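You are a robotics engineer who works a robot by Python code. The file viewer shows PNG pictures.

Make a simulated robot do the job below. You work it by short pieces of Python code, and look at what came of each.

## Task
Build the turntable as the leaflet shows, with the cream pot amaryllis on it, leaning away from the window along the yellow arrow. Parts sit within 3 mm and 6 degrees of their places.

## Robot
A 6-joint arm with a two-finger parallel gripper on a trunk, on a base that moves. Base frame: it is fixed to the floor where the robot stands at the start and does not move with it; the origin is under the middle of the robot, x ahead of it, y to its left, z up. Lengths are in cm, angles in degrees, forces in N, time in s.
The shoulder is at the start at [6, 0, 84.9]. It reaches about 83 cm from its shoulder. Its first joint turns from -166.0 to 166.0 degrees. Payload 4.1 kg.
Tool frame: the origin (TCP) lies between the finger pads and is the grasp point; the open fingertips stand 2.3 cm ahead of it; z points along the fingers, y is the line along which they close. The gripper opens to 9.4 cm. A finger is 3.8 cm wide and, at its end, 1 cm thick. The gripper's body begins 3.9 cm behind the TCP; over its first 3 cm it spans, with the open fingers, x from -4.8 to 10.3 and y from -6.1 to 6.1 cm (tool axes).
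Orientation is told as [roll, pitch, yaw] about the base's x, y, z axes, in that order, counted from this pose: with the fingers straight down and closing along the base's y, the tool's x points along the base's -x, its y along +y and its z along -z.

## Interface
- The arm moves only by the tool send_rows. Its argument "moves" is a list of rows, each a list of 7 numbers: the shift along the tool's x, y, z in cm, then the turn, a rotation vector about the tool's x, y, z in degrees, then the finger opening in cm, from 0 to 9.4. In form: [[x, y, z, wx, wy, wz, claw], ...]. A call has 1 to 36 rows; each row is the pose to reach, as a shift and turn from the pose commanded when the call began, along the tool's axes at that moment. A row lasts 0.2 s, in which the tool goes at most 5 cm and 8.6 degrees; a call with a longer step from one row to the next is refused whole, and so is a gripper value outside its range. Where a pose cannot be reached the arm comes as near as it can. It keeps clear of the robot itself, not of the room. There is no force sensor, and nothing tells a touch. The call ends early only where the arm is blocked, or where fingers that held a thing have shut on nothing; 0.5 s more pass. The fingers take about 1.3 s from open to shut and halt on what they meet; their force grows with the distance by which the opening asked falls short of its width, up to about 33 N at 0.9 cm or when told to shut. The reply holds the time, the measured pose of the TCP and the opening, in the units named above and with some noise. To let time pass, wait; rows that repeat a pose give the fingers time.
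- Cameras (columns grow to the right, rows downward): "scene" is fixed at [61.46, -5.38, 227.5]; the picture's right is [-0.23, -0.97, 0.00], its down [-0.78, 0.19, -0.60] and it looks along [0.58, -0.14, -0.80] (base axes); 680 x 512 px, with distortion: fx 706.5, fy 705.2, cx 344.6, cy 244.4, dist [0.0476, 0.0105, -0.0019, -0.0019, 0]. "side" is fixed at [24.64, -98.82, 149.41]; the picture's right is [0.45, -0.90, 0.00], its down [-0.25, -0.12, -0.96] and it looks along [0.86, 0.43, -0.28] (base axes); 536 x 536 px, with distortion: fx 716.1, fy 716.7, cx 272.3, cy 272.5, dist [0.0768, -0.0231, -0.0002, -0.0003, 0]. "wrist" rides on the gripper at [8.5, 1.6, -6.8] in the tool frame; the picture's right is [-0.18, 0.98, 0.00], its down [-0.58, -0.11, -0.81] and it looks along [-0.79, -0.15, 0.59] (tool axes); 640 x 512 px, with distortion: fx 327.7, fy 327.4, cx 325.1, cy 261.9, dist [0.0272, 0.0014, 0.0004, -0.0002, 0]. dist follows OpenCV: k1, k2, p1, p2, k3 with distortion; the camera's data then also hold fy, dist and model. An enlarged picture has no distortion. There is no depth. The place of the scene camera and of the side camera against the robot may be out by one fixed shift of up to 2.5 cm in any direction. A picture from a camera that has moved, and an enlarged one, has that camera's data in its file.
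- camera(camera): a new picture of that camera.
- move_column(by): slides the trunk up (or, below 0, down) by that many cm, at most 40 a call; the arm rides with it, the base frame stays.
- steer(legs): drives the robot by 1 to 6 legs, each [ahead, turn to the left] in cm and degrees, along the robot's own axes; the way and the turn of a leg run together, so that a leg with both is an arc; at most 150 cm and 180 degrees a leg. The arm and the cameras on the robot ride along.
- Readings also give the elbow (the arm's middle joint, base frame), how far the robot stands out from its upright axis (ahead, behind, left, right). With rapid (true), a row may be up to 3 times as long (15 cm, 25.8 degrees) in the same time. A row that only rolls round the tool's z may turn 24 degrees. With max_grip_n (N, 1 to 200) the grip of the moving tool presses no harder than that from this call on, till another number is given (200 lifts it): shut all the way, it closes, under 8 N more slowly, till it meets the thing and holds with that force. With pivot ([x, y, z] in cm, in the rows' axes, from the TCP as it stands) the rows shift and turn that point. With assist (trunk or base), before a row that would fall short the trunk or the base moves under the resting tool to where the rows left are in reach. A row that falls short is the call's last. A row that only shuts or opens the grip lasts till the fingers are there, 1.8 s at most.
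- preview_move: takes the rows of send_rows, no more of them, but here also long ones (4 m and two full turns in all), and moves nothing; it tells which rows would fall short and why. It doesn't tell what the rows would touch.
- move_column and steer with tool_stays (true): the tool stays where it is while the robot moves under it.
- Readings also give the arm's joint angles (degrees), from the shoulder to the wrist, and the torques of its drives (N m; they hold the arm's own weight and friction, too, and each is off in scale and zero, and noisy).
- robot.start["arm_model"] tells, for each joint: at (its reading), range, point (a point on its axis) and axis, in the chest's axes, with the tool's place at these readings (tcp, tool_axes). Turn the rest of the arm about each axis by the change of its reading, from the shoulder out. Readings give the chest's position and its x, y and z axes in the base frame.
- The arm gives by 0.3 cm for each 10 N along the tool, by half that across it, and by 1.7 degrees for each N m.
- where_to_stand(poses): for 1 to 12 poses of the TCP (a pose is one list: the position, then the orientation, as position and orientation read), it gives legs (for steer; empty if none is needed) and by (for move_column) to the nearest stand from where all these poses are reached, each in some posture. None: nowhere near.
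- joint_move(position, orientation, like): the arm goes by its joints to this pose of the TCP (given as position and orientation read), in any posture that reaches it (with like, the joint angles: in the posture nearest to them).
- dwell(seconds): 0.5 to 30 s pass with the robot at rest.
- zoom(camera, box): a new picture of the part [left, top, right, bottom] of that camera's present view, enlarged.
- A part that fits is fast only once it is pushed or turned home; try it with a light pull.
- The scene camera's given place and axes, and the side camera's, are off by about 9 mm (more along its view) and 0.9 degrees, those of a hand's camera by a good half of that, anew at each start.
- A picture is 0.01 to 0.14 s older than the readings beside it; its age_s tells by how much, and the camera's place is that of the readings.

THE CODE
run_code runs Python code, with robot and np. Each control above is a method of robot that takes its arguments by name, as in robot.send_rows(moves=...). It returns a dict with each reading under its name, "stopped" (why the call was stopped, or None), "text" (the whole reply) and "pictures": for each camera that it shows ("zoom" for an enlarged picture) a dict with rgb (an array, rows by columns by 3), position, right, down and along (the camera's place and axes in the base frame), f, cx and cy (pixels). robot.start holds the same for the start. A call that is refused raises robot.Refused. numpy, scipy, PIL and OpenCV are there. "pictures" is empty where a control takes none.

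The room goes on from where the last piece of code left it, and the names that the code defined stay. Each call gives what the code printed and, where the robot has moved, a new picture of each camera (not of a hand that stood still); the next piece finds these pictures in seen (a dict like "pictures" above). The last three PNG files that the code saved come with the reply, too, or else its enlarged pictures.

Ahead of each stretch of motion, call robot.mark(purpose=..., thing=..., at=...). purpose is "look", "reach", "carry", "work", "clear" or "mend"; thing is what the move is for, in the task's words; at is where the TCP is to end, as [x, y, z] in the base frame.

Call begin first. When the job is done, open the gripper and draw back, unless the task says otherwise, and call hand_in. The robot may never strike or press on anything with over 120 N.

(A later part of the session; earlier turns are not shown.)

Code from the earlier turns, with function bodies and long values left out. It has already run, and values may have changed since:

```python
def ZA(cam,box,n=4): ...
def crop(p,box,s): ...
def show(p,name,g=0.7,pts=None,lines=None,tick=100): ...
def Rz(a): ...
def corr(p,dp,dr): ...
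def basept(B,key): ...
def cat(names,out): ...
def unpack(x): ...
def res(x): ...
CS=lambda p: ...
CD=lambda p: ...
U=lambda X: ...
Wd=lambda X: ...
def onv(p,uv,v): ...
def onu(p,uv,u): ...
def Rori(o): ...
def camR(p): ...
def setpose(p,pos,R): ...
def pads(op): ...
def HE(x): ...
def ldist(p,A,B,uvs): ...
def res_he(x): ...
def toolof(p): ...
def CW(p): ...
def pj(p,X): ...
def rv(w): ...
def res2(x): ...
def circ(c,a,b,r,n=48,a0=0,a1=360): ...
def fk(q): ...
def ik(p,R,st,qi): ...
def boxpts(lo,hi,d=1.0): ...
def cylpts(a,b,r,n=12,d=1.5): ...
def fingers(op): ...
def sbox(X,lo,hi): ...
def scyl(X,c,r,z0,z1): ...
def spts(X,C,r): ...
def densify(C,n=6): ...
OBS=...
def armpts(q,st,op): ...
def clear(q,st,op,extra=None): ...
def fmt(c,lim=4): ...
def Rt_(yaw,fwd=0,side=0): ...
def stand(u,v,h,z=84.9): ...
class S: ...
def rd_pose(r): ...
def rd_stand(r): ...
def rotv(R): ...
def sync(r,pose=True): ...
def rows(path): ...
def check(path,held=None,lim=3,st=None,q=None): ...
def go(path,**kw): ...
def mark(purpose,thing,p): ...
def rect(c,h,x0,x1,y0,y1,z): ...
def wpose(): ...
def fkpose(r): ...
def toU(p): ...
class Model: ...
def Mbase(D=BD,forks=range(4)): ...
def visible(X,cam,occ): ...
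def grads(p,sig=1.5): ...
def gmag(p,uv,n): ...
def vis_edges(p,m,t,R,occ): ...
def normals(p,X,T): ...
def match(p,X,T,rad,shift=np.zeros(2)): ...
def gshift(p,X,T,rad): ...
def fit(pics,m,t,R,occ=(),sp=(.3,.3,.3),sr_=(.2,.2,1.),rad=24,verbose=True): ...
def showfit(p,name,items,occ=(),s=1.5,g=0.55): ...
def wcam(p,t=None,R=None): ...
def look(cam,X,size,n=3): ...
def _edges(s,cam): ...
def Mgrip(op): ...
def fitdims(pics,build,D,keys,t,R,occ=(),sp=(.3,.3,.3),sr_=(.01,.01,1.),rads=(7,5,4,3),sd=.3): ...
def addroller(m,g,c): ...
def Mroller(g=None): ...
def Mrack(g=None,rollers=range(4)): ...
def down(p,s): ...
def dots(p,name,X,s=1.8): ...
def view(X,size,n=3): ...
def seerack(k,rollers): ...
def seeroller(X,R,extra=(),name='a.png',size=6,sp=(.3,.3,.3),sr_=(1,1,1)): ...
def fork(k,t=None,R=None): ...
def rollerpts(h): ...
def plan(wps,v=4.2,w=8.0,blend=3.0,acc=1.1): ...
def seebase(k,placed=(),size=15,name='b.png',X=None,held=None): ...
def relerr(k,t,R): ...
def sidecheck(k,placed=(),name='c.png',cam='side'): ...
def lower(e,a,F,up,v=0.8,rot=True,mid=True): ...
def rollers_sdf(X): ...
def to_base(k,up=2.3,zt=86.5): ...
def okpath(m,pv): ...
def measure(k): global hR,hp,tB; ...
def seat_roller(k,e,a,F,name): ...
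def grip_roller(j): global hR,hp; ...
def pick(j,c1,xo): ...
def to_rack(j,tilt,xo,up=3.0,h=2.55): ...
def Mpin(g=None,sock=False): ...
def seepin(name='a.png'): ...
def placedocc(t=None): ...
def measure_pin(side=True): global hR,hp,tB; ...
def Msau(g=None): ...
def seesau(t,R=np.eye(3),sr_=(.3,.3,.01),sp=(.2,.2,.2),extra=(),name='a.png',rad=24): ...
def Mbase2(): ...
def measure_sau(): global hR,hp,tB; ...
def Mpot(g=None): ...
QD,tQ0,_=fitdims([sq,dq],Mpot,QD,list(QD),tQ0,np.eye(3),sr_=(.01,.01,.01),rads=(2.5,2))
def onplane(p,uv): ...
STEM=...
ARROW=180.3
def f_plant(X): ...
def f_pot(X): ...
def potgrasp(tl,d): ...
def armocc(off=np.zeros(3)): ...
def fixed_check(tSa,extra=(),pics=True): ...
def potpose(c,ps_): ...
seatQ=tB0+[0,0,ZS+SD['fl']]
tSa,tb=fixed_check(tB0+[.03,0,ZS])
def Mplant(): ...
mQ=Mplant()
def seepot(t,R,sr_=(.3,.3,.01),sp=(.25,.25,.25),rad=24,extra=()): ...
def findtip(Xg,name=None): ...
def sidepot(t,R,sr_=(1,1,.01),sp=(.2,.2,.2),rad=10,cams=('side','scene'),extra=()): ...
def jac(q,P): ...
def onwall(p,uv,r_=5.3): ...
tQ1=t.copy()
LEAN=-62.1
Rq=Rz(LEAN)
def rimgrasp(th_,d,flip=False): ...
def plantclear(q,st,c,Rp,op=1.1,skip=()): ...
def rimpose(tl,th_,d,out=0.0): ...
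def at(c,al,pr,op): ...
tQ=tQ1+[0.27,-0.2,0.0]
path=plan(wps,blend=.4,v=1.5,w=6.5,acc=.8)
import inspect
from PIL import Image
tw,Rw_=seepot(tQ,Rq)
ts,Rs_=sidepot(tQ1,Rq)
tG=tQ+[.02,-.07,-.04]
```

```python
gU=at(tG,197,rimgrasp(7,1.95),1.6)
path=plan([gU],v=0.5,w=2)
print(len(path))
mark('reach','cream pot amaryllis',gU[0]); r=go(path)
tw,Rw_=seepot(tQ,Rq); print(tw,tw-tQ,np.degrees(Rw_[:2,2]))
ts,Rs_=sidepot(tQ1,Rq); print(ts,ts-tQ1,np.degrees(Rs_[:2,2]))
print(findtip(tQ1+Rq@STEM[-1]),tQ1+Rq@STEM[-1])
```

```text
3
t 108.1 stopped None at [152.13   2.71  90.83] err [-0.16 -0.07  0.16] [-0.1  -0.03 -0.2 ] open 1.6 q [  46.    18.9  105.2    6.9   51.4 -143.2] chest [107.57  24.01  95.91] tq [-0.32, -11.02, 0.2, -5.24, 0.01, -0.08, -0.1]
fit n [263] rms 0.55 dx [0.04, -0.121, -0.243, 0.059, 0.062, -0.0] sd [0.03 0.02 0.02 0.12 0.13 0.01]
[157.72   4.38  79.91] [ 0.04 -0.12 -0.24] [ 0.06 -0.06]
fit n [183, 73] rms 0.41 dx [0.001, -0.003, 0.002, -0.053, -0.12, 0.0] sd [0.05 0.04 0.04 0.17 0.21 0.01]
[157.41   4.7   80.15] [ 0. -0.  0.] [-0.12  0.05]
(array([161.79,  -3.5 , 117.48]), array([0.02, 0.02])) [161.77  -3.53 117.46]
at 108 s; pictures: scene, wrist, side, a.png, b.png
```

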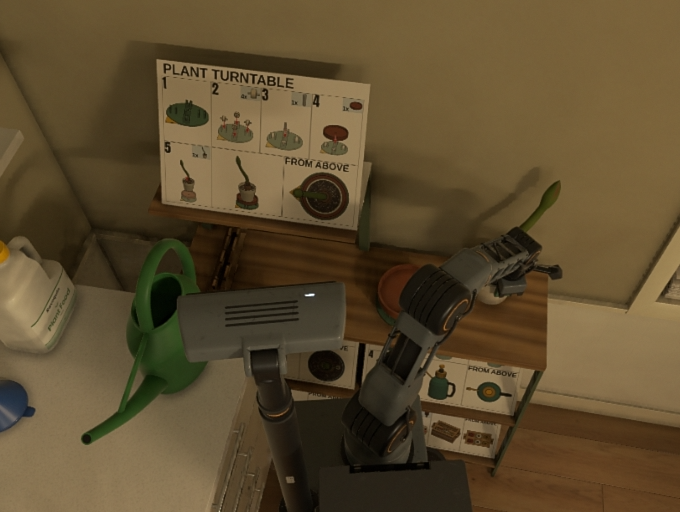

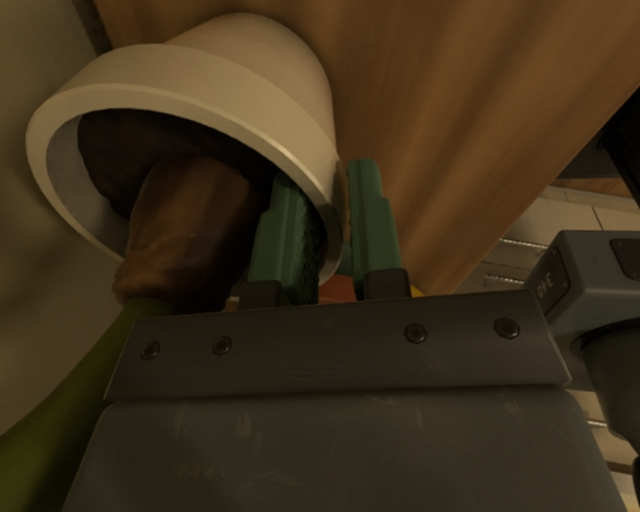

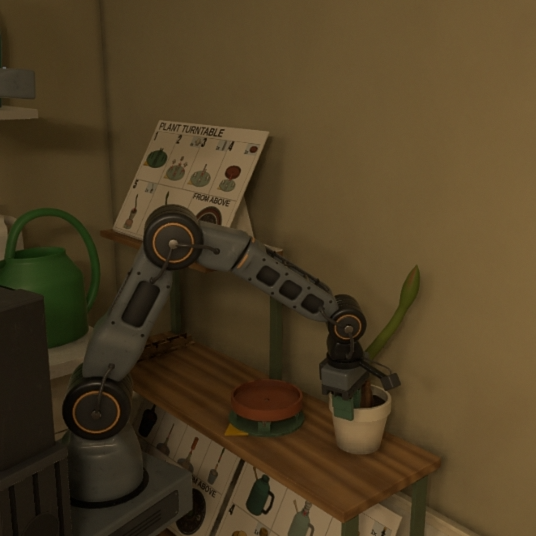

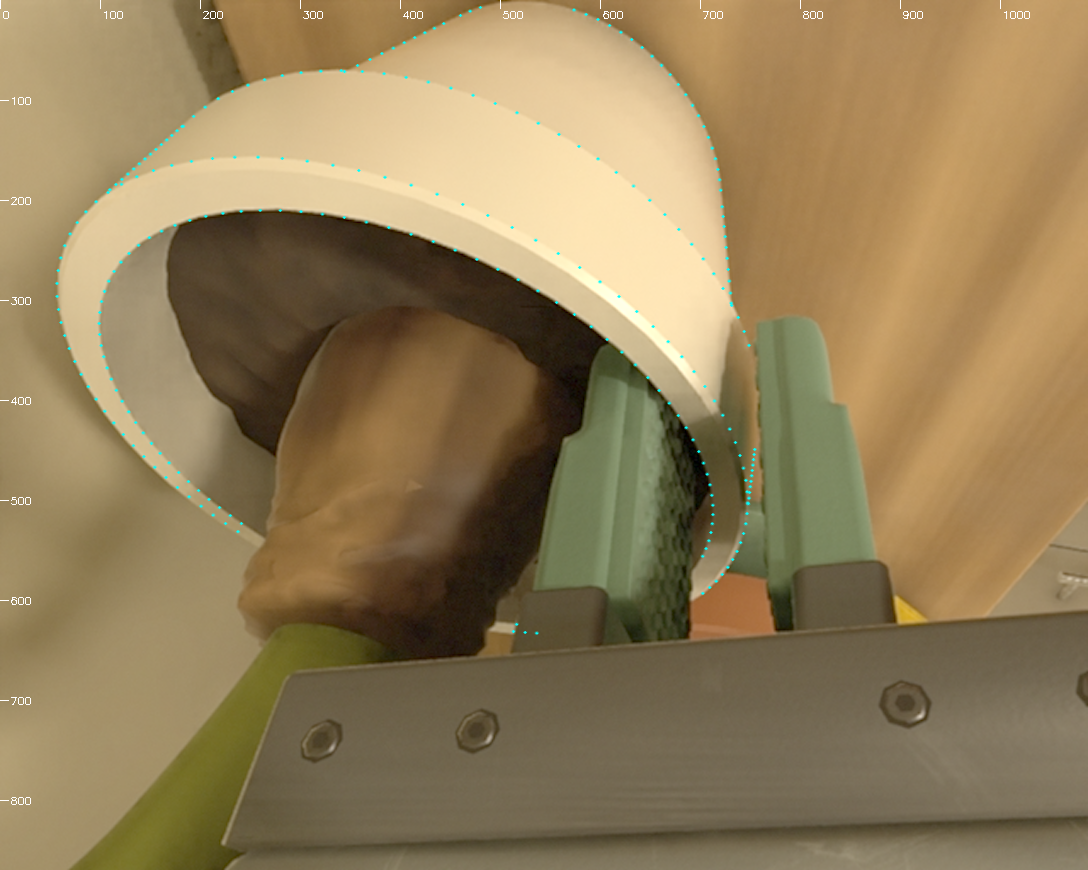

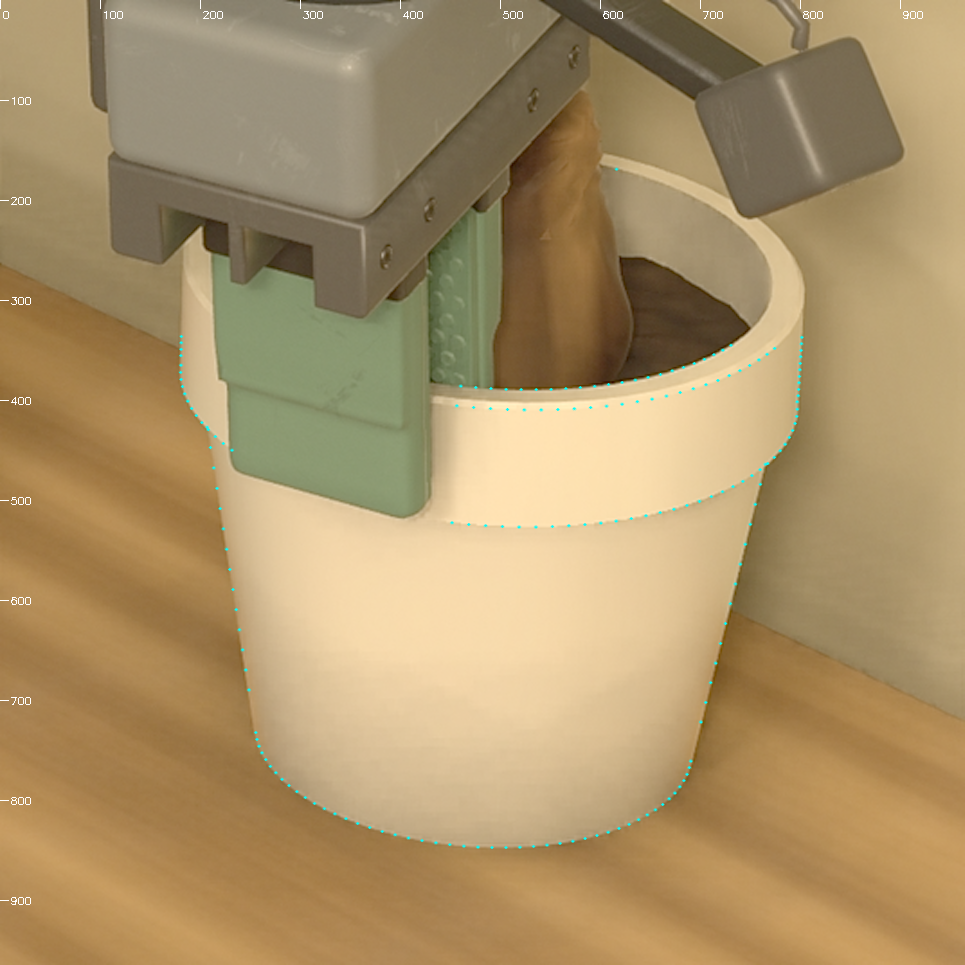

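```python
r=go([(S.p,S.R,0.0)])
tw,Rw_=seepot(tQ,Rq,sr_=(1,1,.01)); print(tw,tw-tQ,np.degrees(Rw_[:2,2]))
ts,Rs_=sidepot(tQ1,Rq); print(ts,ts-tQ1,np.degrees(Rs_[:2,2]))
print(findtip(tQ1+Rq@STEM[-1]),tQ1+Rq@STEM[-1])
pw,Rw=wpose(); inhand0=(Rw.T@(tw-S.p),Rw.T@Rw_); print(inhand0[0])
```

```text
t 108.9 stopped None at [152.09   2.78  90.84] err [-0.2   0.01  0.17] [-0.22  0.04 -0.2 ] open 1.2 q [  46.    18.9  105.1    6.6   51.6 -143. ] chest [107.58  24.01  95.9 ] tq [-1.05, -10.92, -0.1, -5.1, 0.16, -0.1, 0.01]
fit n [240] rms 0.47 dx [0.051, -0.093, -0.184, 0.294, -0.87, 0.0] sd [0.03 0.02 0.02 0.12 0.15 0.01]
[157.73   4.41  79.97] [ 0.05 -0.09 -0.18] [-0.87 -0.29]
fit n [180, 74] rms 0.36 dx [-0.004, 0.04, 0.046, 0.142, -0.875, -0.0] sd [0.05 0.04 0.05 0.17 0.21 0.01]
[157.41   4.74  80.2 ] [-0.    0.04  0.05] [-0.87 -0.14]
(array([161.29,  -3.59, 117.55]), array([0.02, 0.02])) [161.77  -3.53 117.46]
[ 0.   -4.38 11.3 ]
at 109 s; pictures: scene, wrist, side, a.png, b.png
```

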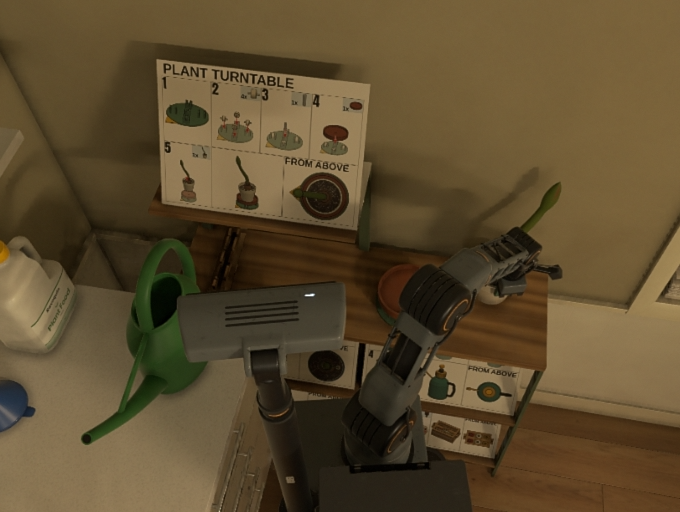

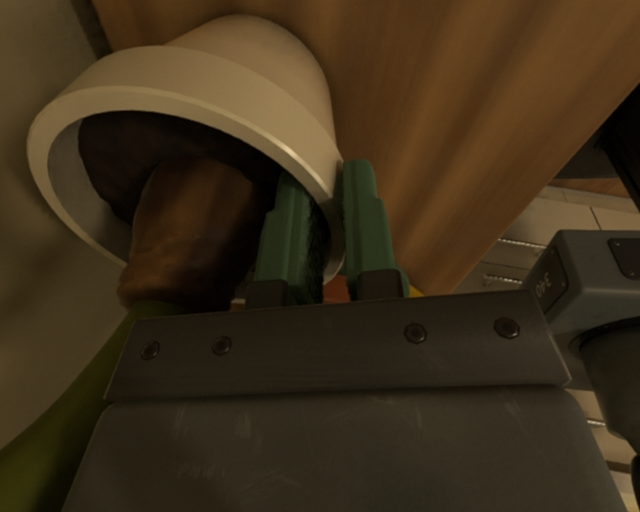

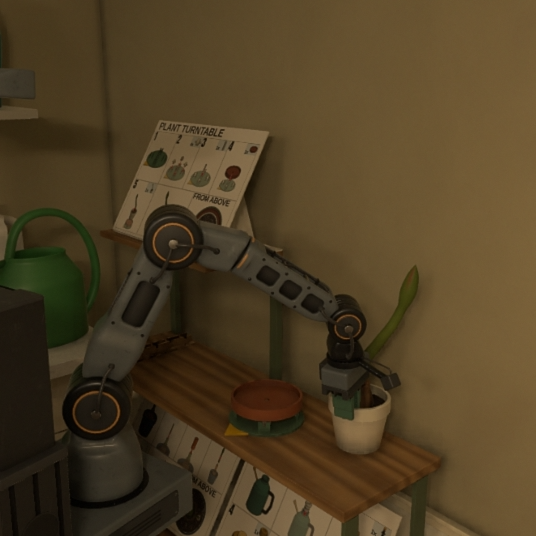

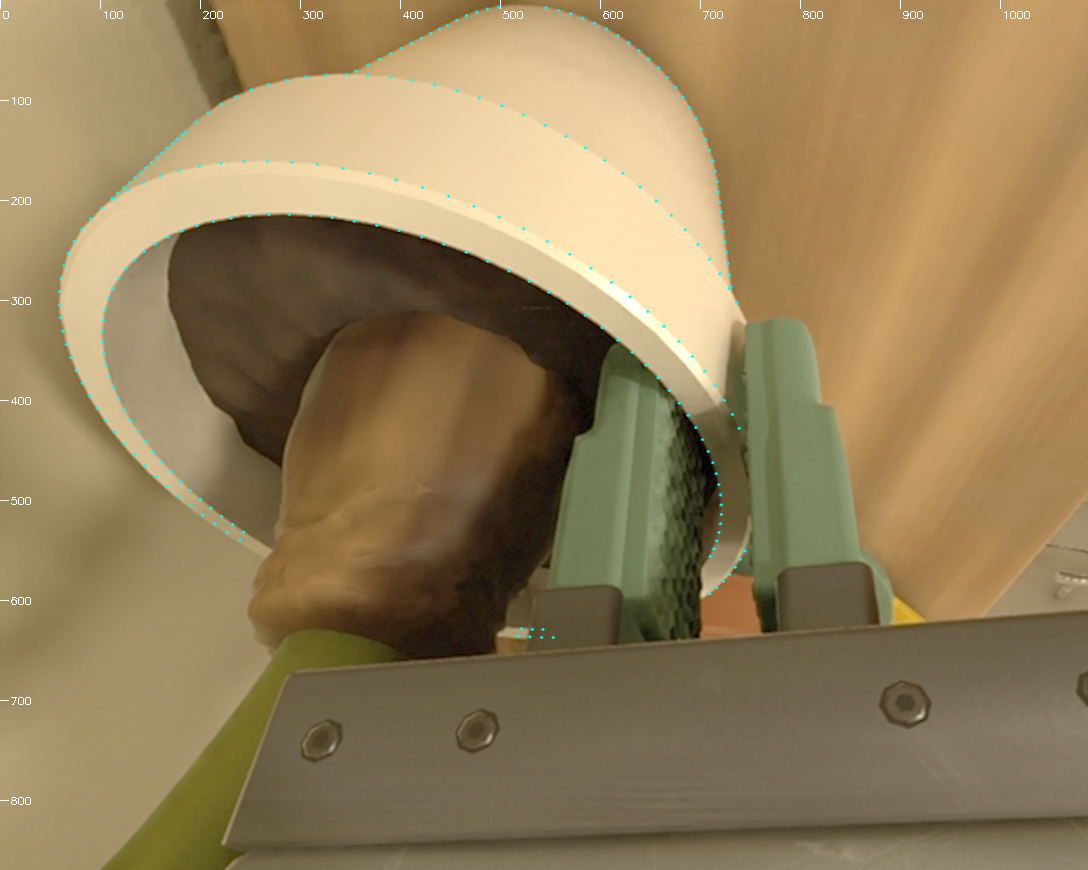

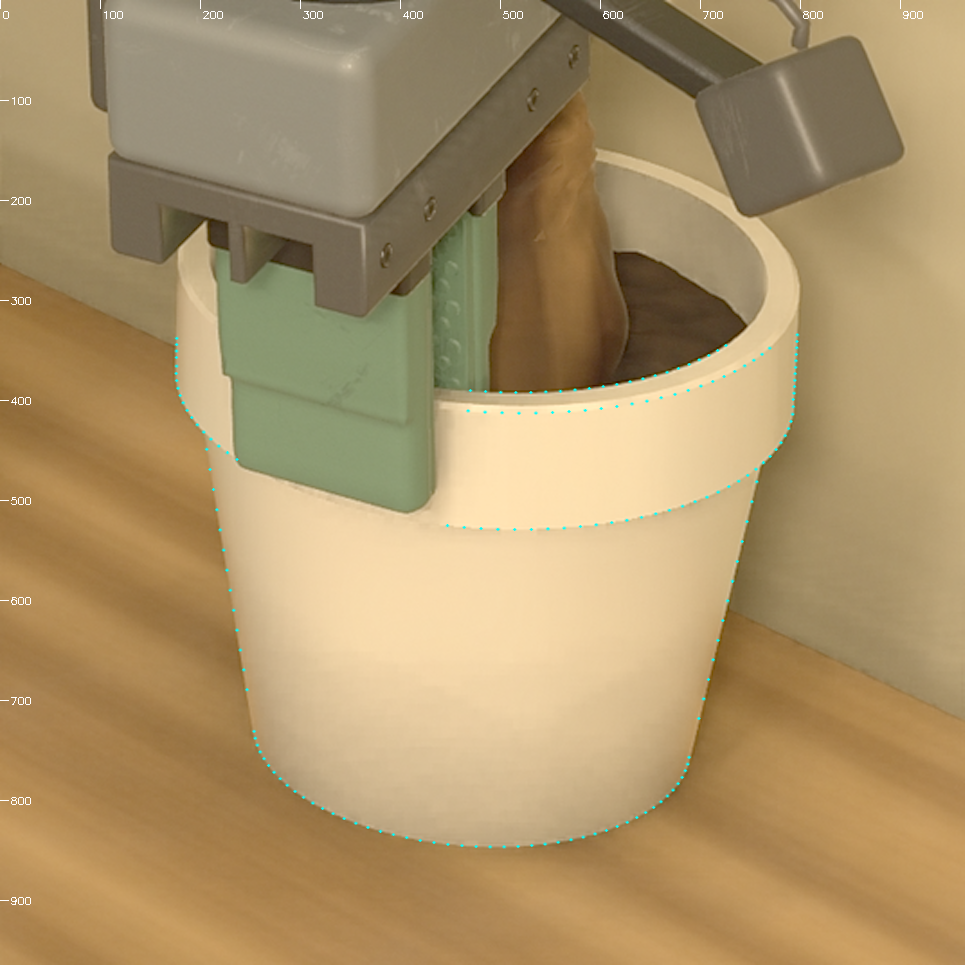

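```python
pG=S.p.copy();RG=S.R.copy()
path=plan([(S.p+[0,0,1.5],S.R,0.0)],v=0.6,acc=0.4)
mark('carry','cream pot amaryllis',path[-1][0]); r=go(path)
tip,e=findtip(tQ1+Rq@STEM[-1]+[0,0,1]);print(tip,e,tQ1+Rq@STEM[-1])
pw,Rw=wpose()
tw,Rw_=seepot(S.p+Rw@inhand0[0],Rw@inhand0[1],sr_=(2,2,.01),sp=(.4,.4,.4)); print(tw,tw-tQ,np.degrees(Rw_[:2,2]))
inhand1=(Rw.T@(tw-S.p),Rw.T@Rw_); print(inhand1[0],rotv(inhand1[1]@inhand0[1].T))
ts,Rs_=sidepot(tw+[-.32,.33,-.15],Rw_); print(ts,ts-tQ1,np.degrees(Rs_[:2,2]))
```

```text
t 110.3 stopped None at [152.17   2.8   92.11] err [-0.12  0.02 -0.06] [-0.12  0.07 -0.2 ] open 1.17 q [  46.    17.7  104.2    6.5   53.7 -142.8] chest [107.64  23.98  95.9 ] tq [0.38, -16.77, -0.08, -9.9, 0.39, -0.52, -0.05]
[160.85  -3.72 118.95] [0.02 0.02] [161.77  -3.53 117.46]
fit n [248] rms 0.44 dx [0.11, 0.036, 0.068, 0.213, -0.711, -0.0] sd [0.03 0.02 0.02 0.11 0.14 0.01]
[157.82   4.49  81.53] [ 0.14 -0.02  1.38] [-1.48 -0.66]
[ 0.   -4.5  11.25] [ 0.74  0.   -0.  ]
fit n [184, 71] rms 0.36 dx [0.076, 0.026, 0.187, -0.191, -0.292, -0.0] sd [0.05 0.04 0.04 0.17 0.2  0.01]
[157.58   4.84  81.57] [0.16 0.14 1.42] [-1.77 -0.47]
at 110 s; pictures: scene, wrist, side, a.png, b.png
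```

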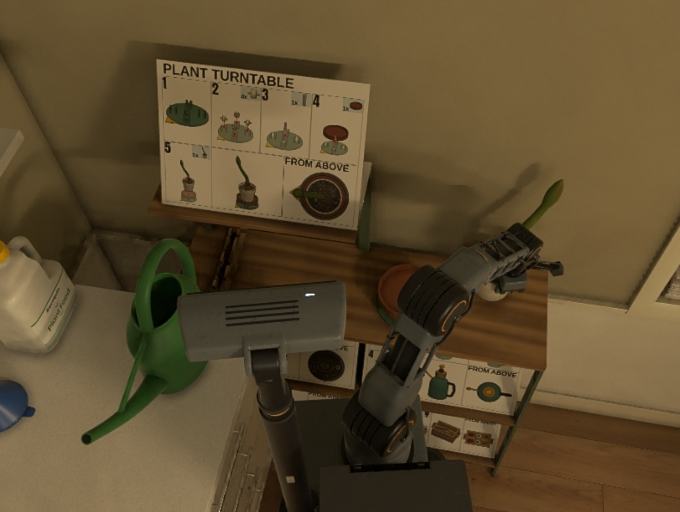

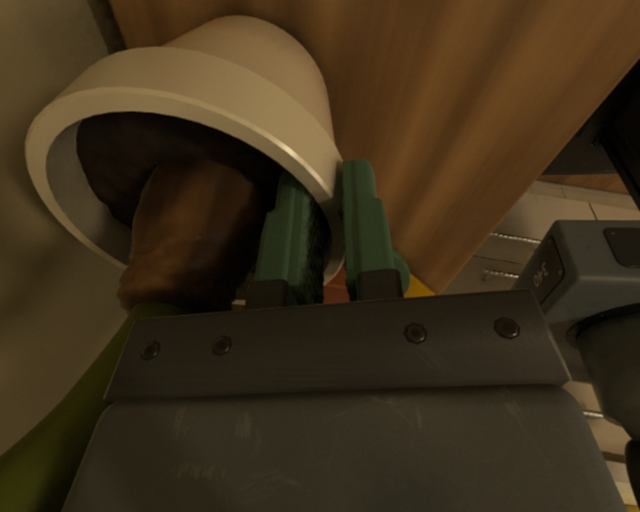

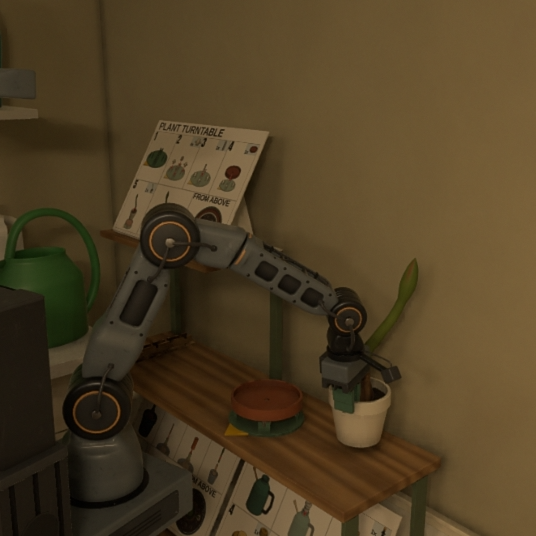

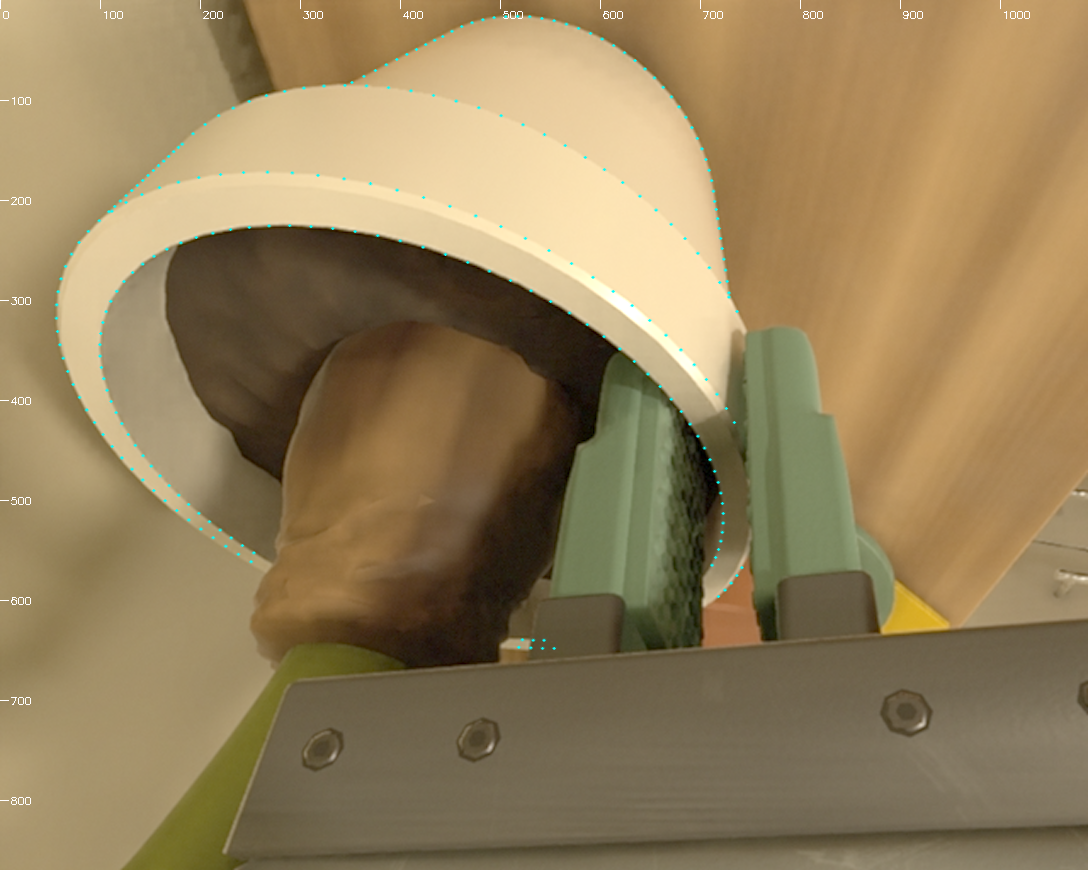

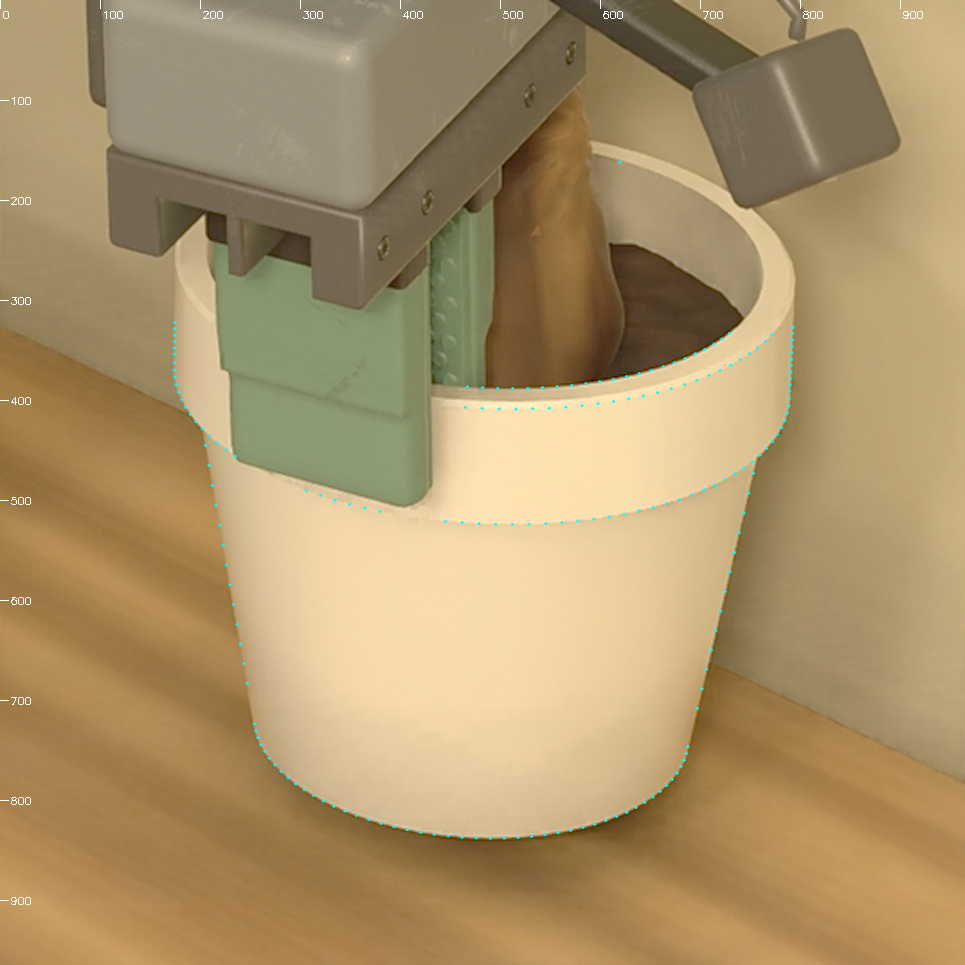

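```python
OBS.pop('plant');OBS.pop('pot')
tsL,RsL=ts.copy(),Rs_.copy();tipL=tip.copy()
# pot in hand (fixed-camera pot pose relative to commanded tool pose)
hp,hR=S.R.T@(tsL-S.p),S.R.T@RsL
def handfor(c,Rp): 
    R=Rp@hR.T;return c-R@hp,R
print(seatQ)
for al in (150,140,130,120,110,100,90,79.4):
    Rp=Rz(LEAN+al-197);p,R=handfor(seatQ,Rp);q,e=ik(p,R,S.st,S.q+[0,0,0,0,0,197-al]);c=clear(q,S.st,1.2)
    print(al,p.round(1),q.round(0),round(e,2),fmt(c,5),plantclear(q,S.st,seatQ+[.27,-.2,0],Rp))
print()
RpF=Rz(ARROW);cF=seatQ+[.15,-.08,-.12]
for al in (80,90,100,110,120,130,140):
  for tl in (0,15,30,45,53):
    for th_ in (5,15,25):
        g=at(cF,al,rimpose(tl,th_,1.3),1.9);q,e=ik(g[0],g[1],S.st,np.array([70,10,110,0,50,-70.]));c=clear(q,S.st,1.9);pc=plantclear(q,S.st,cF,RpF,1.9)
        m=min(c[k][0] for k in('upper','leaflet','shelf','posts','saucer','base'))
        if e<.1 and m>.7 and min(pc.values())>.2: print(al,tl,th_,q.round(0),fmt(c,4),pc)
```

```text
[150.26  24.12  84.53]
150 [145.4  26.4  95.3] [ 10.  -7. 128.  -3.  54. -55.] 0.0 upper/fore:4.8 leaflet/fore:4.4 {'fing': 1.2, 'body': 0.2, 'cam': 6.0, 'fore': 3.8, 'upp': 28.6}
140 [145.9  27.2  95.3] [  9.  -5. 127.  -4.  55. -42.] 0.0 upper/fore:3.7 leaflet/fore:3.2 {'fing': 1.2, 'body': 0.2, 'cam': 6.0, 'fore': 3.8, 'upp': 26.7}
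130 [146.5  27.9  95.3] [  7.  -4. 125.  -5.  56. -30.] 0.0 upper/fore:2.7 leaflet/fore:2.2 {'fing': 1.2, 'body': 0.2, 'cam': 6.0, 'fore': 3.9, 'upp': 24.8}
120 [147.2  28.5  95.3] [  6.  -2. 123.  -6.  57. -19.] 0.0 upper/fore:1.8 leaflet/fore:1.4 {'fing': 1.1, 'body': 0.2, 'cam': 6.0, 'fore': 3.8, 'upp': 22.8}
110 [148.   29.   95.3] [  5.  -0. 121.  -6.  58.  -8.] 0.0 upper/fore:1.2 leaflet/fore:0.8 {'fing': 1.1, 'body': 0.2, 'cam': 6.0, 'fore': 3.7, 'upp': 20.7}
100 [148.9  29.3  95.3] [  5.   2. 119.  -6.  59.   2.] 0.0 upper/fore:0.8 leaflet/fore:0.4 {'fing': 1.1, 'body': 0.2, 'cam': 5.9, 'fore': 3.6, 'upp': 18.8}
90 [149.8  29.4  95.3] [  5.   4. 116.  -6.  61.  12.] 0.0 upper/fore:0.6 leaflet/fore:0.2 {'fing': 1.0, 'body': 0.1, 'cam': 5.9, 'fore': 2.3, 'upp': 17.2}
79.4 [150.8  29.4  95.3] [  5.   6. 114.  -6.  62.  22.] 0.0 upper/fore:0.7 leaflet/fore:0.3 {'fing': 1.0, 'body': 0.1, 'cam': 5.9, 'fore': 0.6, 'upp': 15.8}

80 45 5 [ -3. -10. 139. -67.  24.  81.] upper/fore:0.8 leaflet/fore:2.7 {'fing': 0.9, 'body': 0.6, 'cam': 9.1, 'fore': 4.5, 'upp': 22.6}
80 45 25 [-12.  -3. 136. -73.  43.  80.] upper/fore:0.7 leaflet/fore:3.4 {'fing': 0.9, 'body': 3.1, 'cam': 9.8, 'fore': 8.2, 'upp': 20.2}
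80 53 5 [ -4. -10. 143.  86. -25. -71.] upper/body:3.8 {'fing': 0.9, 'body': 1.0, 'cam': 9.4, 'fore': 7.1, 'upp': 22.7}
80 53 15 [ -9.  -7. 142.  90. -34. -80.] upper/body:3.3 {'fing': 0.9, 'body': 2.0, 'cam': 9.4, 'fore': 8.3, 'upp': 21.9}
80 53 25 [-12.  -4. 140.  92. -42. -86.] upper/fore:3.0 {'fing': 0.9, 'body': 3.2, 'cam': 9.2, 'fore': 9.4, 'upp': 20.5}
90 45 5 [  1. -13. 142. -61.  14.  66.] upper/fore:3.9 {'fing': 0.9, 'body': 0.5, 'cam': 8.8, 'fore': 3.5, 'upp': 23.7}
90 45 15 [ -5. -11. 142. -73.  25.  74.] upper/fore:1.3 {'fing': 0.9, 'body': 1.8, 'cam': 9.7, 'fore': 5.7, 'upp': 23.2}
90 45 25 [-10.  -9. 141. -78.  35.  76.] upper/fore:2.3 {'fing': 0.9, 'body': 3.0, 'cam': 9.8, 'fore': 8.2, 'upp': 22.3}
90 53 5 [  0. -14. 147.  71. -14. -66.]  {'fing': 0.9, 'body': 0.9, 'cam': 9.4, 'fore': 6.3, 'upp': 23.9}
90 53 15 [ -5. -12. 146.  80. -24. -79.]  {'fing': 0.9, 'body': 1.9, 'cam': 9.4, 'fore': 7.9, 'upp': 23.4}
90 53 25 [-10.  -9. 145.  82. -34. -85.]  {'fing': 0.9, 'body': 3.1, 'cam': 9.2, 'fore': 9.6, 'upp': 22.6}
100 30 5 [  5. -12. 136.  -8.  26.   4.] upper/fore:2.4 leaflet/fore:3.9 {'fing': 0.9, 'body': 0.3, 'cam': 6.9, 'fore': 0.5, 'upp': 23.3}
100 30 15 [ -1. -11. 136. -33.  29.  26.] upper/body:1.4 leaflet/body:3.4 {'fing': 0.9, 'body': 1.5, 'cam': 8.1, 'fore': 3.4, 'upp': 23.1}
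100 45 5 [  6. -16. 145. -18.   7.  13.]  {'fing': 0.9, 'body': 0.4, 'cam': 8.6, 'fore': 2.7, 'upp': 24.5}
100 45 15 [ -0. -15. 145. -70.  14.  62.]  {'fing': 0.9, 'body': 1.6, 'cam': 9.4, 'fore': 4.7, 'upp': 24.3}
100 45 25 [  -6.  -14.  145.   96.  -25. -108.]  {'fing': 0.9, 'body': 2.9, 'cam': 9.8, 'fore': 7.6, 'upp': 23.8}
110 30 15 [  2. -15. 139. -21.  25.   4.] upper/body:3.2 {'fing': 0.9, 'body': 1.4, 'cam': 7.8, 'fore': 2.6, 'upp': 24.1}
110 30 25 [ -4. -14. 141. -47.  28.  29.] upper/body:2.5 {'fing': 1.0, 'body': 2.6, 'cam': 9.1, 'fore': 5.0, 'upp': 23.9}
110 45 5 [ 12. -18. 146.  52.  12. -68.]  {'fing': 0.9, 'body': 0.3, 'cam': 8.4, 'fore': 3.2, 'upp': 25.0}
120 15 15 [  3. -11. 133. -14.  39. -12.] upper/fore:1.0 leaflet/fore:3.1 {'fing': 0.9, 'body': 1.1, 'cam': 6.3, 'fore': 1.5, 'upp': 23.1}
120 15 25 [ -3. -12. 136. -33.  39.   6.] upper/body:1.3 leaflet/fore:3.3 {'fing': 1.0, 'body': 2.3, 'cam': 8.0, 'fore': 4.2, 'upp': 23.3}
120 30 15 [  7. -17. 141.  -1.  23. -26.]  {'fing': 0.9, 'body': 1.2, 'cam': 7.5, 'fore': 1.4, 'upp': 24.8}
120 30 25 [  0. -18. 144. -35.  21.   6.]  {'fing': 1.0, 'body': 2.5, 'cam': 8.8, 'fore': 4.5, 'upp': 25.0}
130 15 25 [  0. -16. 139. -27.  34. -11.] upper/body:3.2 {'fing': 1.0, 'body': 2.2, 'cam': 7.6, 'fore': 3.5, 'upp': 24.3}
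130 30 15 [ 12. -19. 142.  19.  25. -58.]  {'fing': 0.9, 'body': 0.7, 'cam': 7.3, 'fore': 2.6, 'upp': 25.2}
130 30 25 [  7. -21. 146.  -7.  17. -33.]  {'fing': 1.0, 'body': 2.3, 'cam': 8.6, 'fore': 3.6, 'upp': 25.7}
140 0 25 [ -2. -11. 135. -29.  45. -15.] upper/fore:1.3 leaflet/fore:3.2 {'fing': 0.8, 'body': 2.0, 'cam': 6.8, 'fore': 3.6, 'upp': 23.0}
140 15 25 [  5. -19. 142. -16.  30. -33.]  {'fing': 1.0, 'body': 2.1, 'cam': 7.4, 'fore': 1.7, 'upp': 25.2}
140 30 15 [ 18. -19. 143.  33.  31. -83.]  {'fing': 0.9, 'body': 0.3, 'cam': 7.3, 'fore': 1.0, 'upp': 25.4}
140 53 5 [  34.  -12.  145.   74.   50. -125.]  {'fing': 0.9, 'body': 0.3, 'cam': 9.4, 'fore': 5.5, 'upp': 23.4}
at 110 s; pictures: none, as the robot has not moved
```

```python
A1=135
dv=(seatQ-tsL)*[1,1,0];L=np.linalg.norm(dv);dv/=L
def potwp(c,al,v=None):
    p,R=handfor(np.array(c),Rz(LEAN+al-197));return (p,R,0.0)+(() if v is None else (v,))
wps=[potwp(tsL*[1,1,0]+dv*3+[0,0,87.8],190),potwp(seatQ*[1,1,0]+[0,0,87.6],A1),potwp(seatQ+[0,0,.8],A1,1.0)]
path=plan(wps,v=2.6,w=6,blend=[(4,4),(1.8,1.4)],acc=0.5)
an=np.radians(np.arange(0,360,15));potpts=np.vstack([np.c_[r_*np.cos(an),r_*np.sin(an),np.full(len(an),z)] for r_,z in((4.27,0),(4.5,1.3),(4.7,2.5),(5,4.2),(5.3,6),(5.97,7.64),(5.97,10.15))]+[STEM])
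held=potpts@hR.T+hp
check(path,held,lim=6)
for p,R,o in path:
    c=p+R@hp;X=held@R.T+p;print(c.round(2),np.degrees((R@hR)[:2,2]).round(1),round(float(OBS['saucer'](X).min()),2))
print(robot.preview_move(moves=rows(path))['text'])
```

```text
19 rows; ikerr 0.0 qmin [   8.   -7.  104.   -5.   54. -143.] qmax [ 46.  18. 125.   6.  61. -36.] upper/fore@17:3.3 leaflet/fore@18:2.7 shelf/held@0:1.6 wall/held@0:3.2 base/held@18:4.5 rollers/held@18:2.1 saucer/held@18:-0.5
[157.54   4.94  81.77] [-1.7 -0.4] 7.95
[157.44   5.21  82.39] [-1.5 -0.4] 7.79
[157.27   5.68  83.42] [-1.2 -0.3] 7.47
[157.02   6.34  84.86] [-0.8 -0.2] 7.0
[156.68   7.36  86.35] [-0.4 -0.1] 6.2
[156.31   8.62  87.32] [-0.1 -0. ] 5.11
[155.87  10.14  87.74] [-0. -0.] 3.85
[155.35  11.87  87.75] [-0. -0.] 2.45
[154.77  13.59  87.73] [-0. -0.] 1.93
[154.15  15.3   87.71] [-0. -0.] 1.91
[153.47  17.01  87.68] [-0. -0.] 1.88
[152.73  18.75  87.66] [-0. -0.] 1.86
[151.95  20.51  87.64] [-0. -0.] 1.84
[151.25  22.02  87.62] [-0. -0.] 1.82
[150.71  23.16  87.56] [-0. -0.] 1.76
[150.38  23.86  87.14] [-0. -0.] 1.34
[150.26  24.12  86.31] [-0. -0.] 0.51
[150.26  24.12  85.58] [-0. -0.] -0.22
[150.26  24.12  85.33] [-0. -0.] -0.47
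every row is in reach
at 110 s; pictures: scene, wrist, side
```

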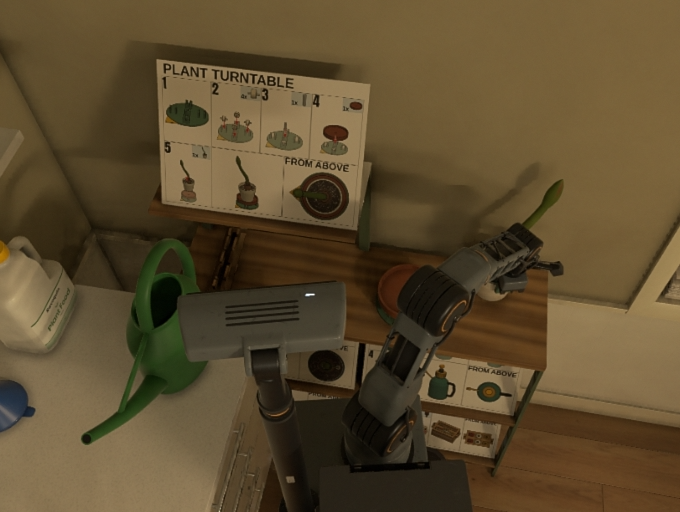

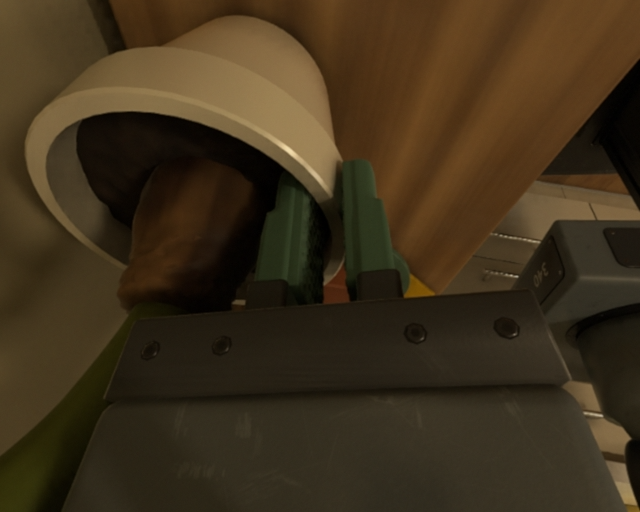

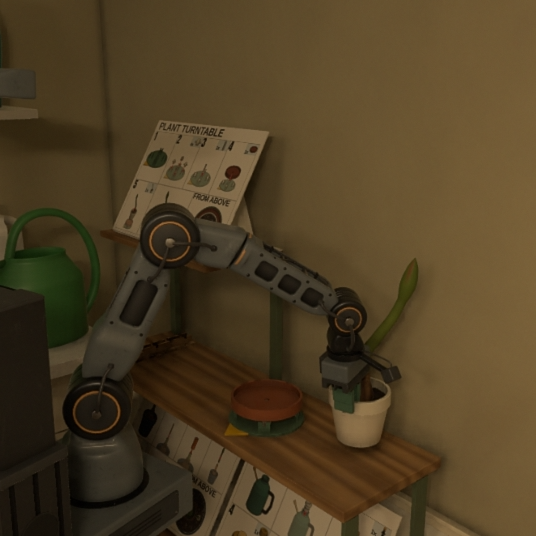

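```python
q=S.q;mm=[]
for p,R,o in path:
    q,e=ik(p,R,S.st,q);pc=plantclear(q,S.st,p+R@inhand1[0],R@inhand1[1]);mm.append([pc['fore'],pc['upp'],pc['cam']])
mm=np.min(mm,0);print(mm)
assert mm.min()>2
mark('carry','cream pot amaryllis',path[-1][0]); r=go(path)
Rp1=Rz(LEAN+A1-197);c1=S.p+S.R@hp
pw,Rw=wpose();sauo=[(Msau(),tSa,np.eye(3))]
tw,Rw_=seepot(S.p+Rw@inhand1[0],Rw@inhand1[1],sr_=(2,2,.01),sp=(.4,.4,.4),extra=sauo); print(tw,tw-seatQ,np.degrees(Rw_[:2,2]))
inhand2=(Rw.T@(tw-S.p),Rw.T@Rw_); print(inhand2[0],rotv(inhand2[1]@inhand1[1].T))
ts,Rs_=sidepot(tw+[-.2,.1,.1],Rw_,extra=sauo,sp=(.3,.3,.3),rad=16); print(ts,ts-seatQ,np.degrees(Rs_[:2,2]))
tip,e=findtip(ts+Rs_@STEM[-1],'c.png');print(tip,e,ts+Rs_@STEM[-1])
```

```text
[ 3.9 25.6  5.7]
t 114.7 stopped None at [145.98  27.51  96.05] err [-0.22 -0.06 -0.06] [ 0.21 -0.11  0.15] open 1.15 q [  7.9  -5.5 125.3  -4.4  56.9 -36.8] chest [107.62  24.01  95.9 ] tq [-0.6, -10.84, 0.27, -9.45, -0.48, -0.51, -0.04]
fit n [247] rms 0.46 dx [0.049, -0.045, 0.019, -0.29, -0.271, 0.0] sd [0.02 0.03 0.02 0.15 0.11 0.01]
[150.15  23.73  85.32] [-0.11 -0.39  0.78] [-0.45 -0.16]
[-0.   -4.57 11.23] [ 0.4   0.01 -0.  ]
fit n [330, 134] rms 0.49 dx [-0.061, 0.14, -0.064, 0.008, -0.282, 0.0] sd [0.02 0.02 0.01 0.13 0.12 0.01]
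[149.89  23.97  85.35] [-0.37 -0.15  0.82] [-0.73 -0.17]
[144.37  16.   122.56] [0.02 0.02] [144.22  16.13 122.57]
at 115 s; pictures: scene, wrist, side, a.png, b.png, c.png
```

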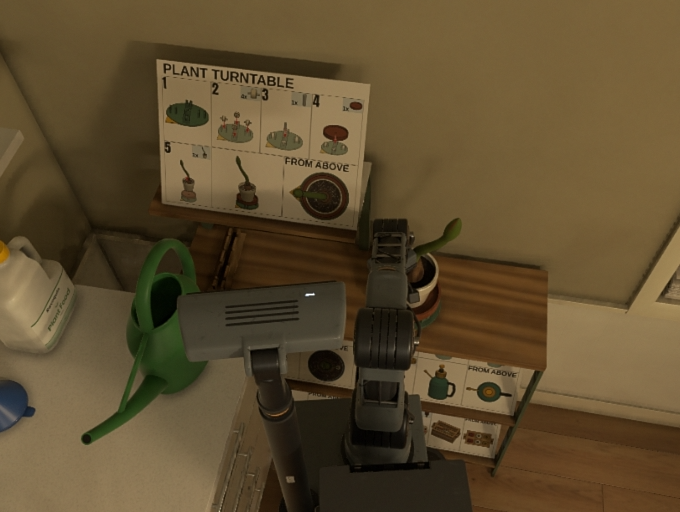

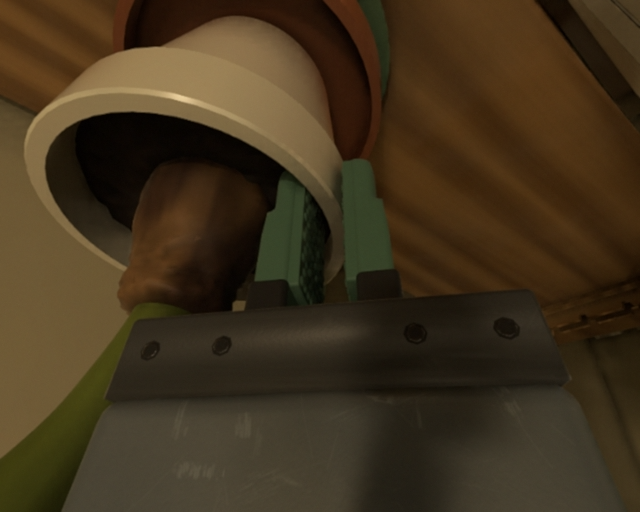

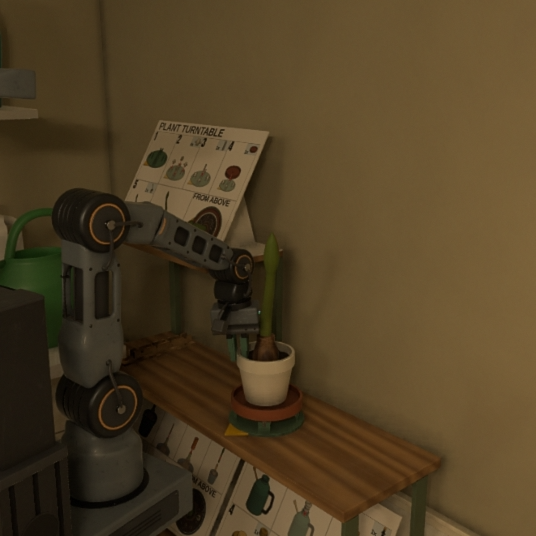

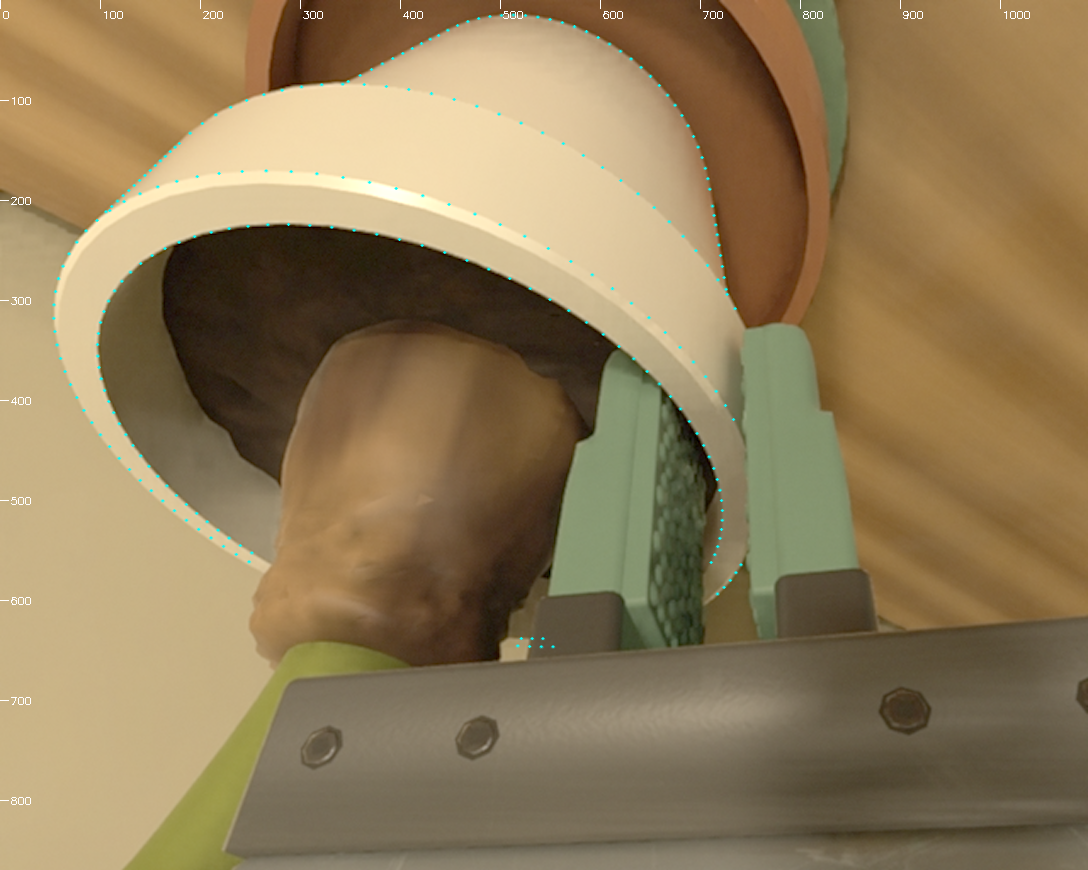

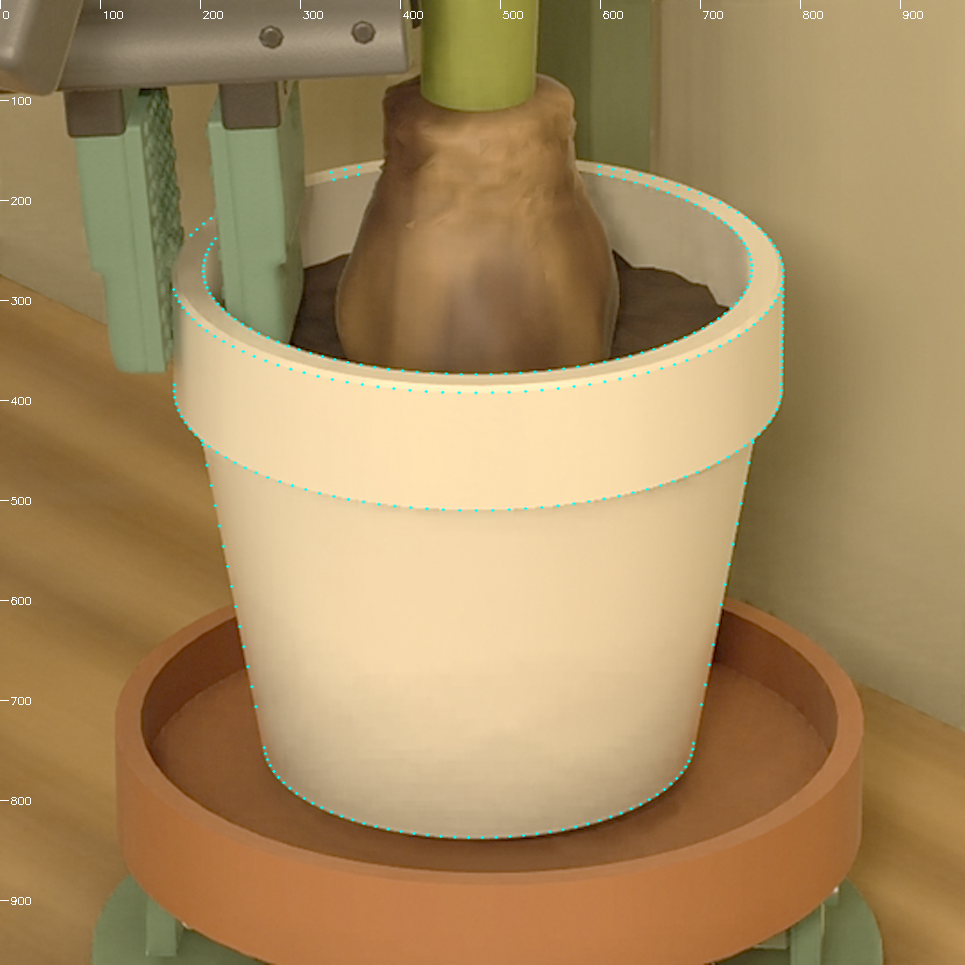

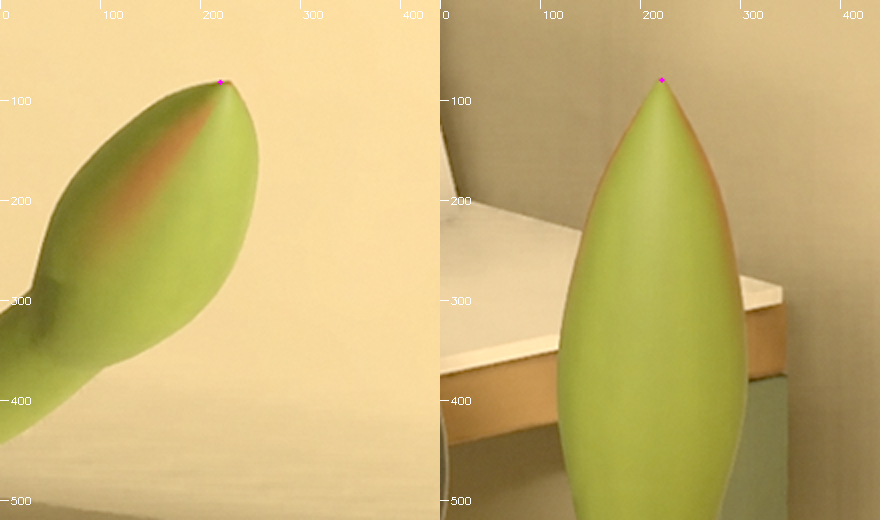

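```python
c2,tb=fixed_check(tSa,extra=[(mQ,ts,Rs_)]);print('fixed: pot-saucer',ts-c2, c2,tb)
p=seepot.p;oc=[(Mgrip(S.r['opening']),S.p,Rw),(mQ,tw,Rw_)]
cs,Rs2=fit([p],Msau(),tSa+[.2,-.2,-.05],np.eye(3),oc,sp=(.3,.3,.1),sr_=(.2,.2,.01),rad=16);showfit(p,'a.png',[(Msau(),cs,Rs2)],oc,1.7)
print('wrist: pot-saucer',tw-cs,cs)
A=armpts(S.q,S.st,1.2)
pc_=look('scene',np.array([146,31,113.]),32,4);show(pc_,'b.png',1.5)
ps_=look('side',np.array([146,31,111.]),34,4);show(ps_,'c.png',1.6)
print(A['fore'].max(0),A['fore'].min(0))
```

```text
fit n [351, 269] rms 0.65 dx [-0.002, -0.004, -0.001, 0.013, -0.136, -0.0] sd [0.02 0.01 0.01 0.12 0.12 0.01]
fit n [255, 141] rms 0.77 dx [0.012, -0.017, -0.001, 0.011, -0.008, -0.338] sd [0.02 0.02 0.   0.05 0.05 0.17]
base moved [0.012, -0.017, -0.001] saucer-base [0.014, -0.001, -0.003] lean [-0.14 -0.01]
fixed: pot-saucer [-0.4  -0.13  2.01] [150.29  24.1   83.34] [150.27  24.1   80.78]
fit n [108] rms 0.6 dx [0.098, 0.017, -0.023, 0.01, 0.005, -0.0] sd [0.03 0.02 0.06 0.2  0.2  0.01]
wrist: pot-saucer [-0.43 -0.19  2.05] [150.59  23.92  83.27]
[148.83  32.69 130.47] [118.84  22.42 110.17]
at 115 s; pictures: a.png, b.png, c.png
```

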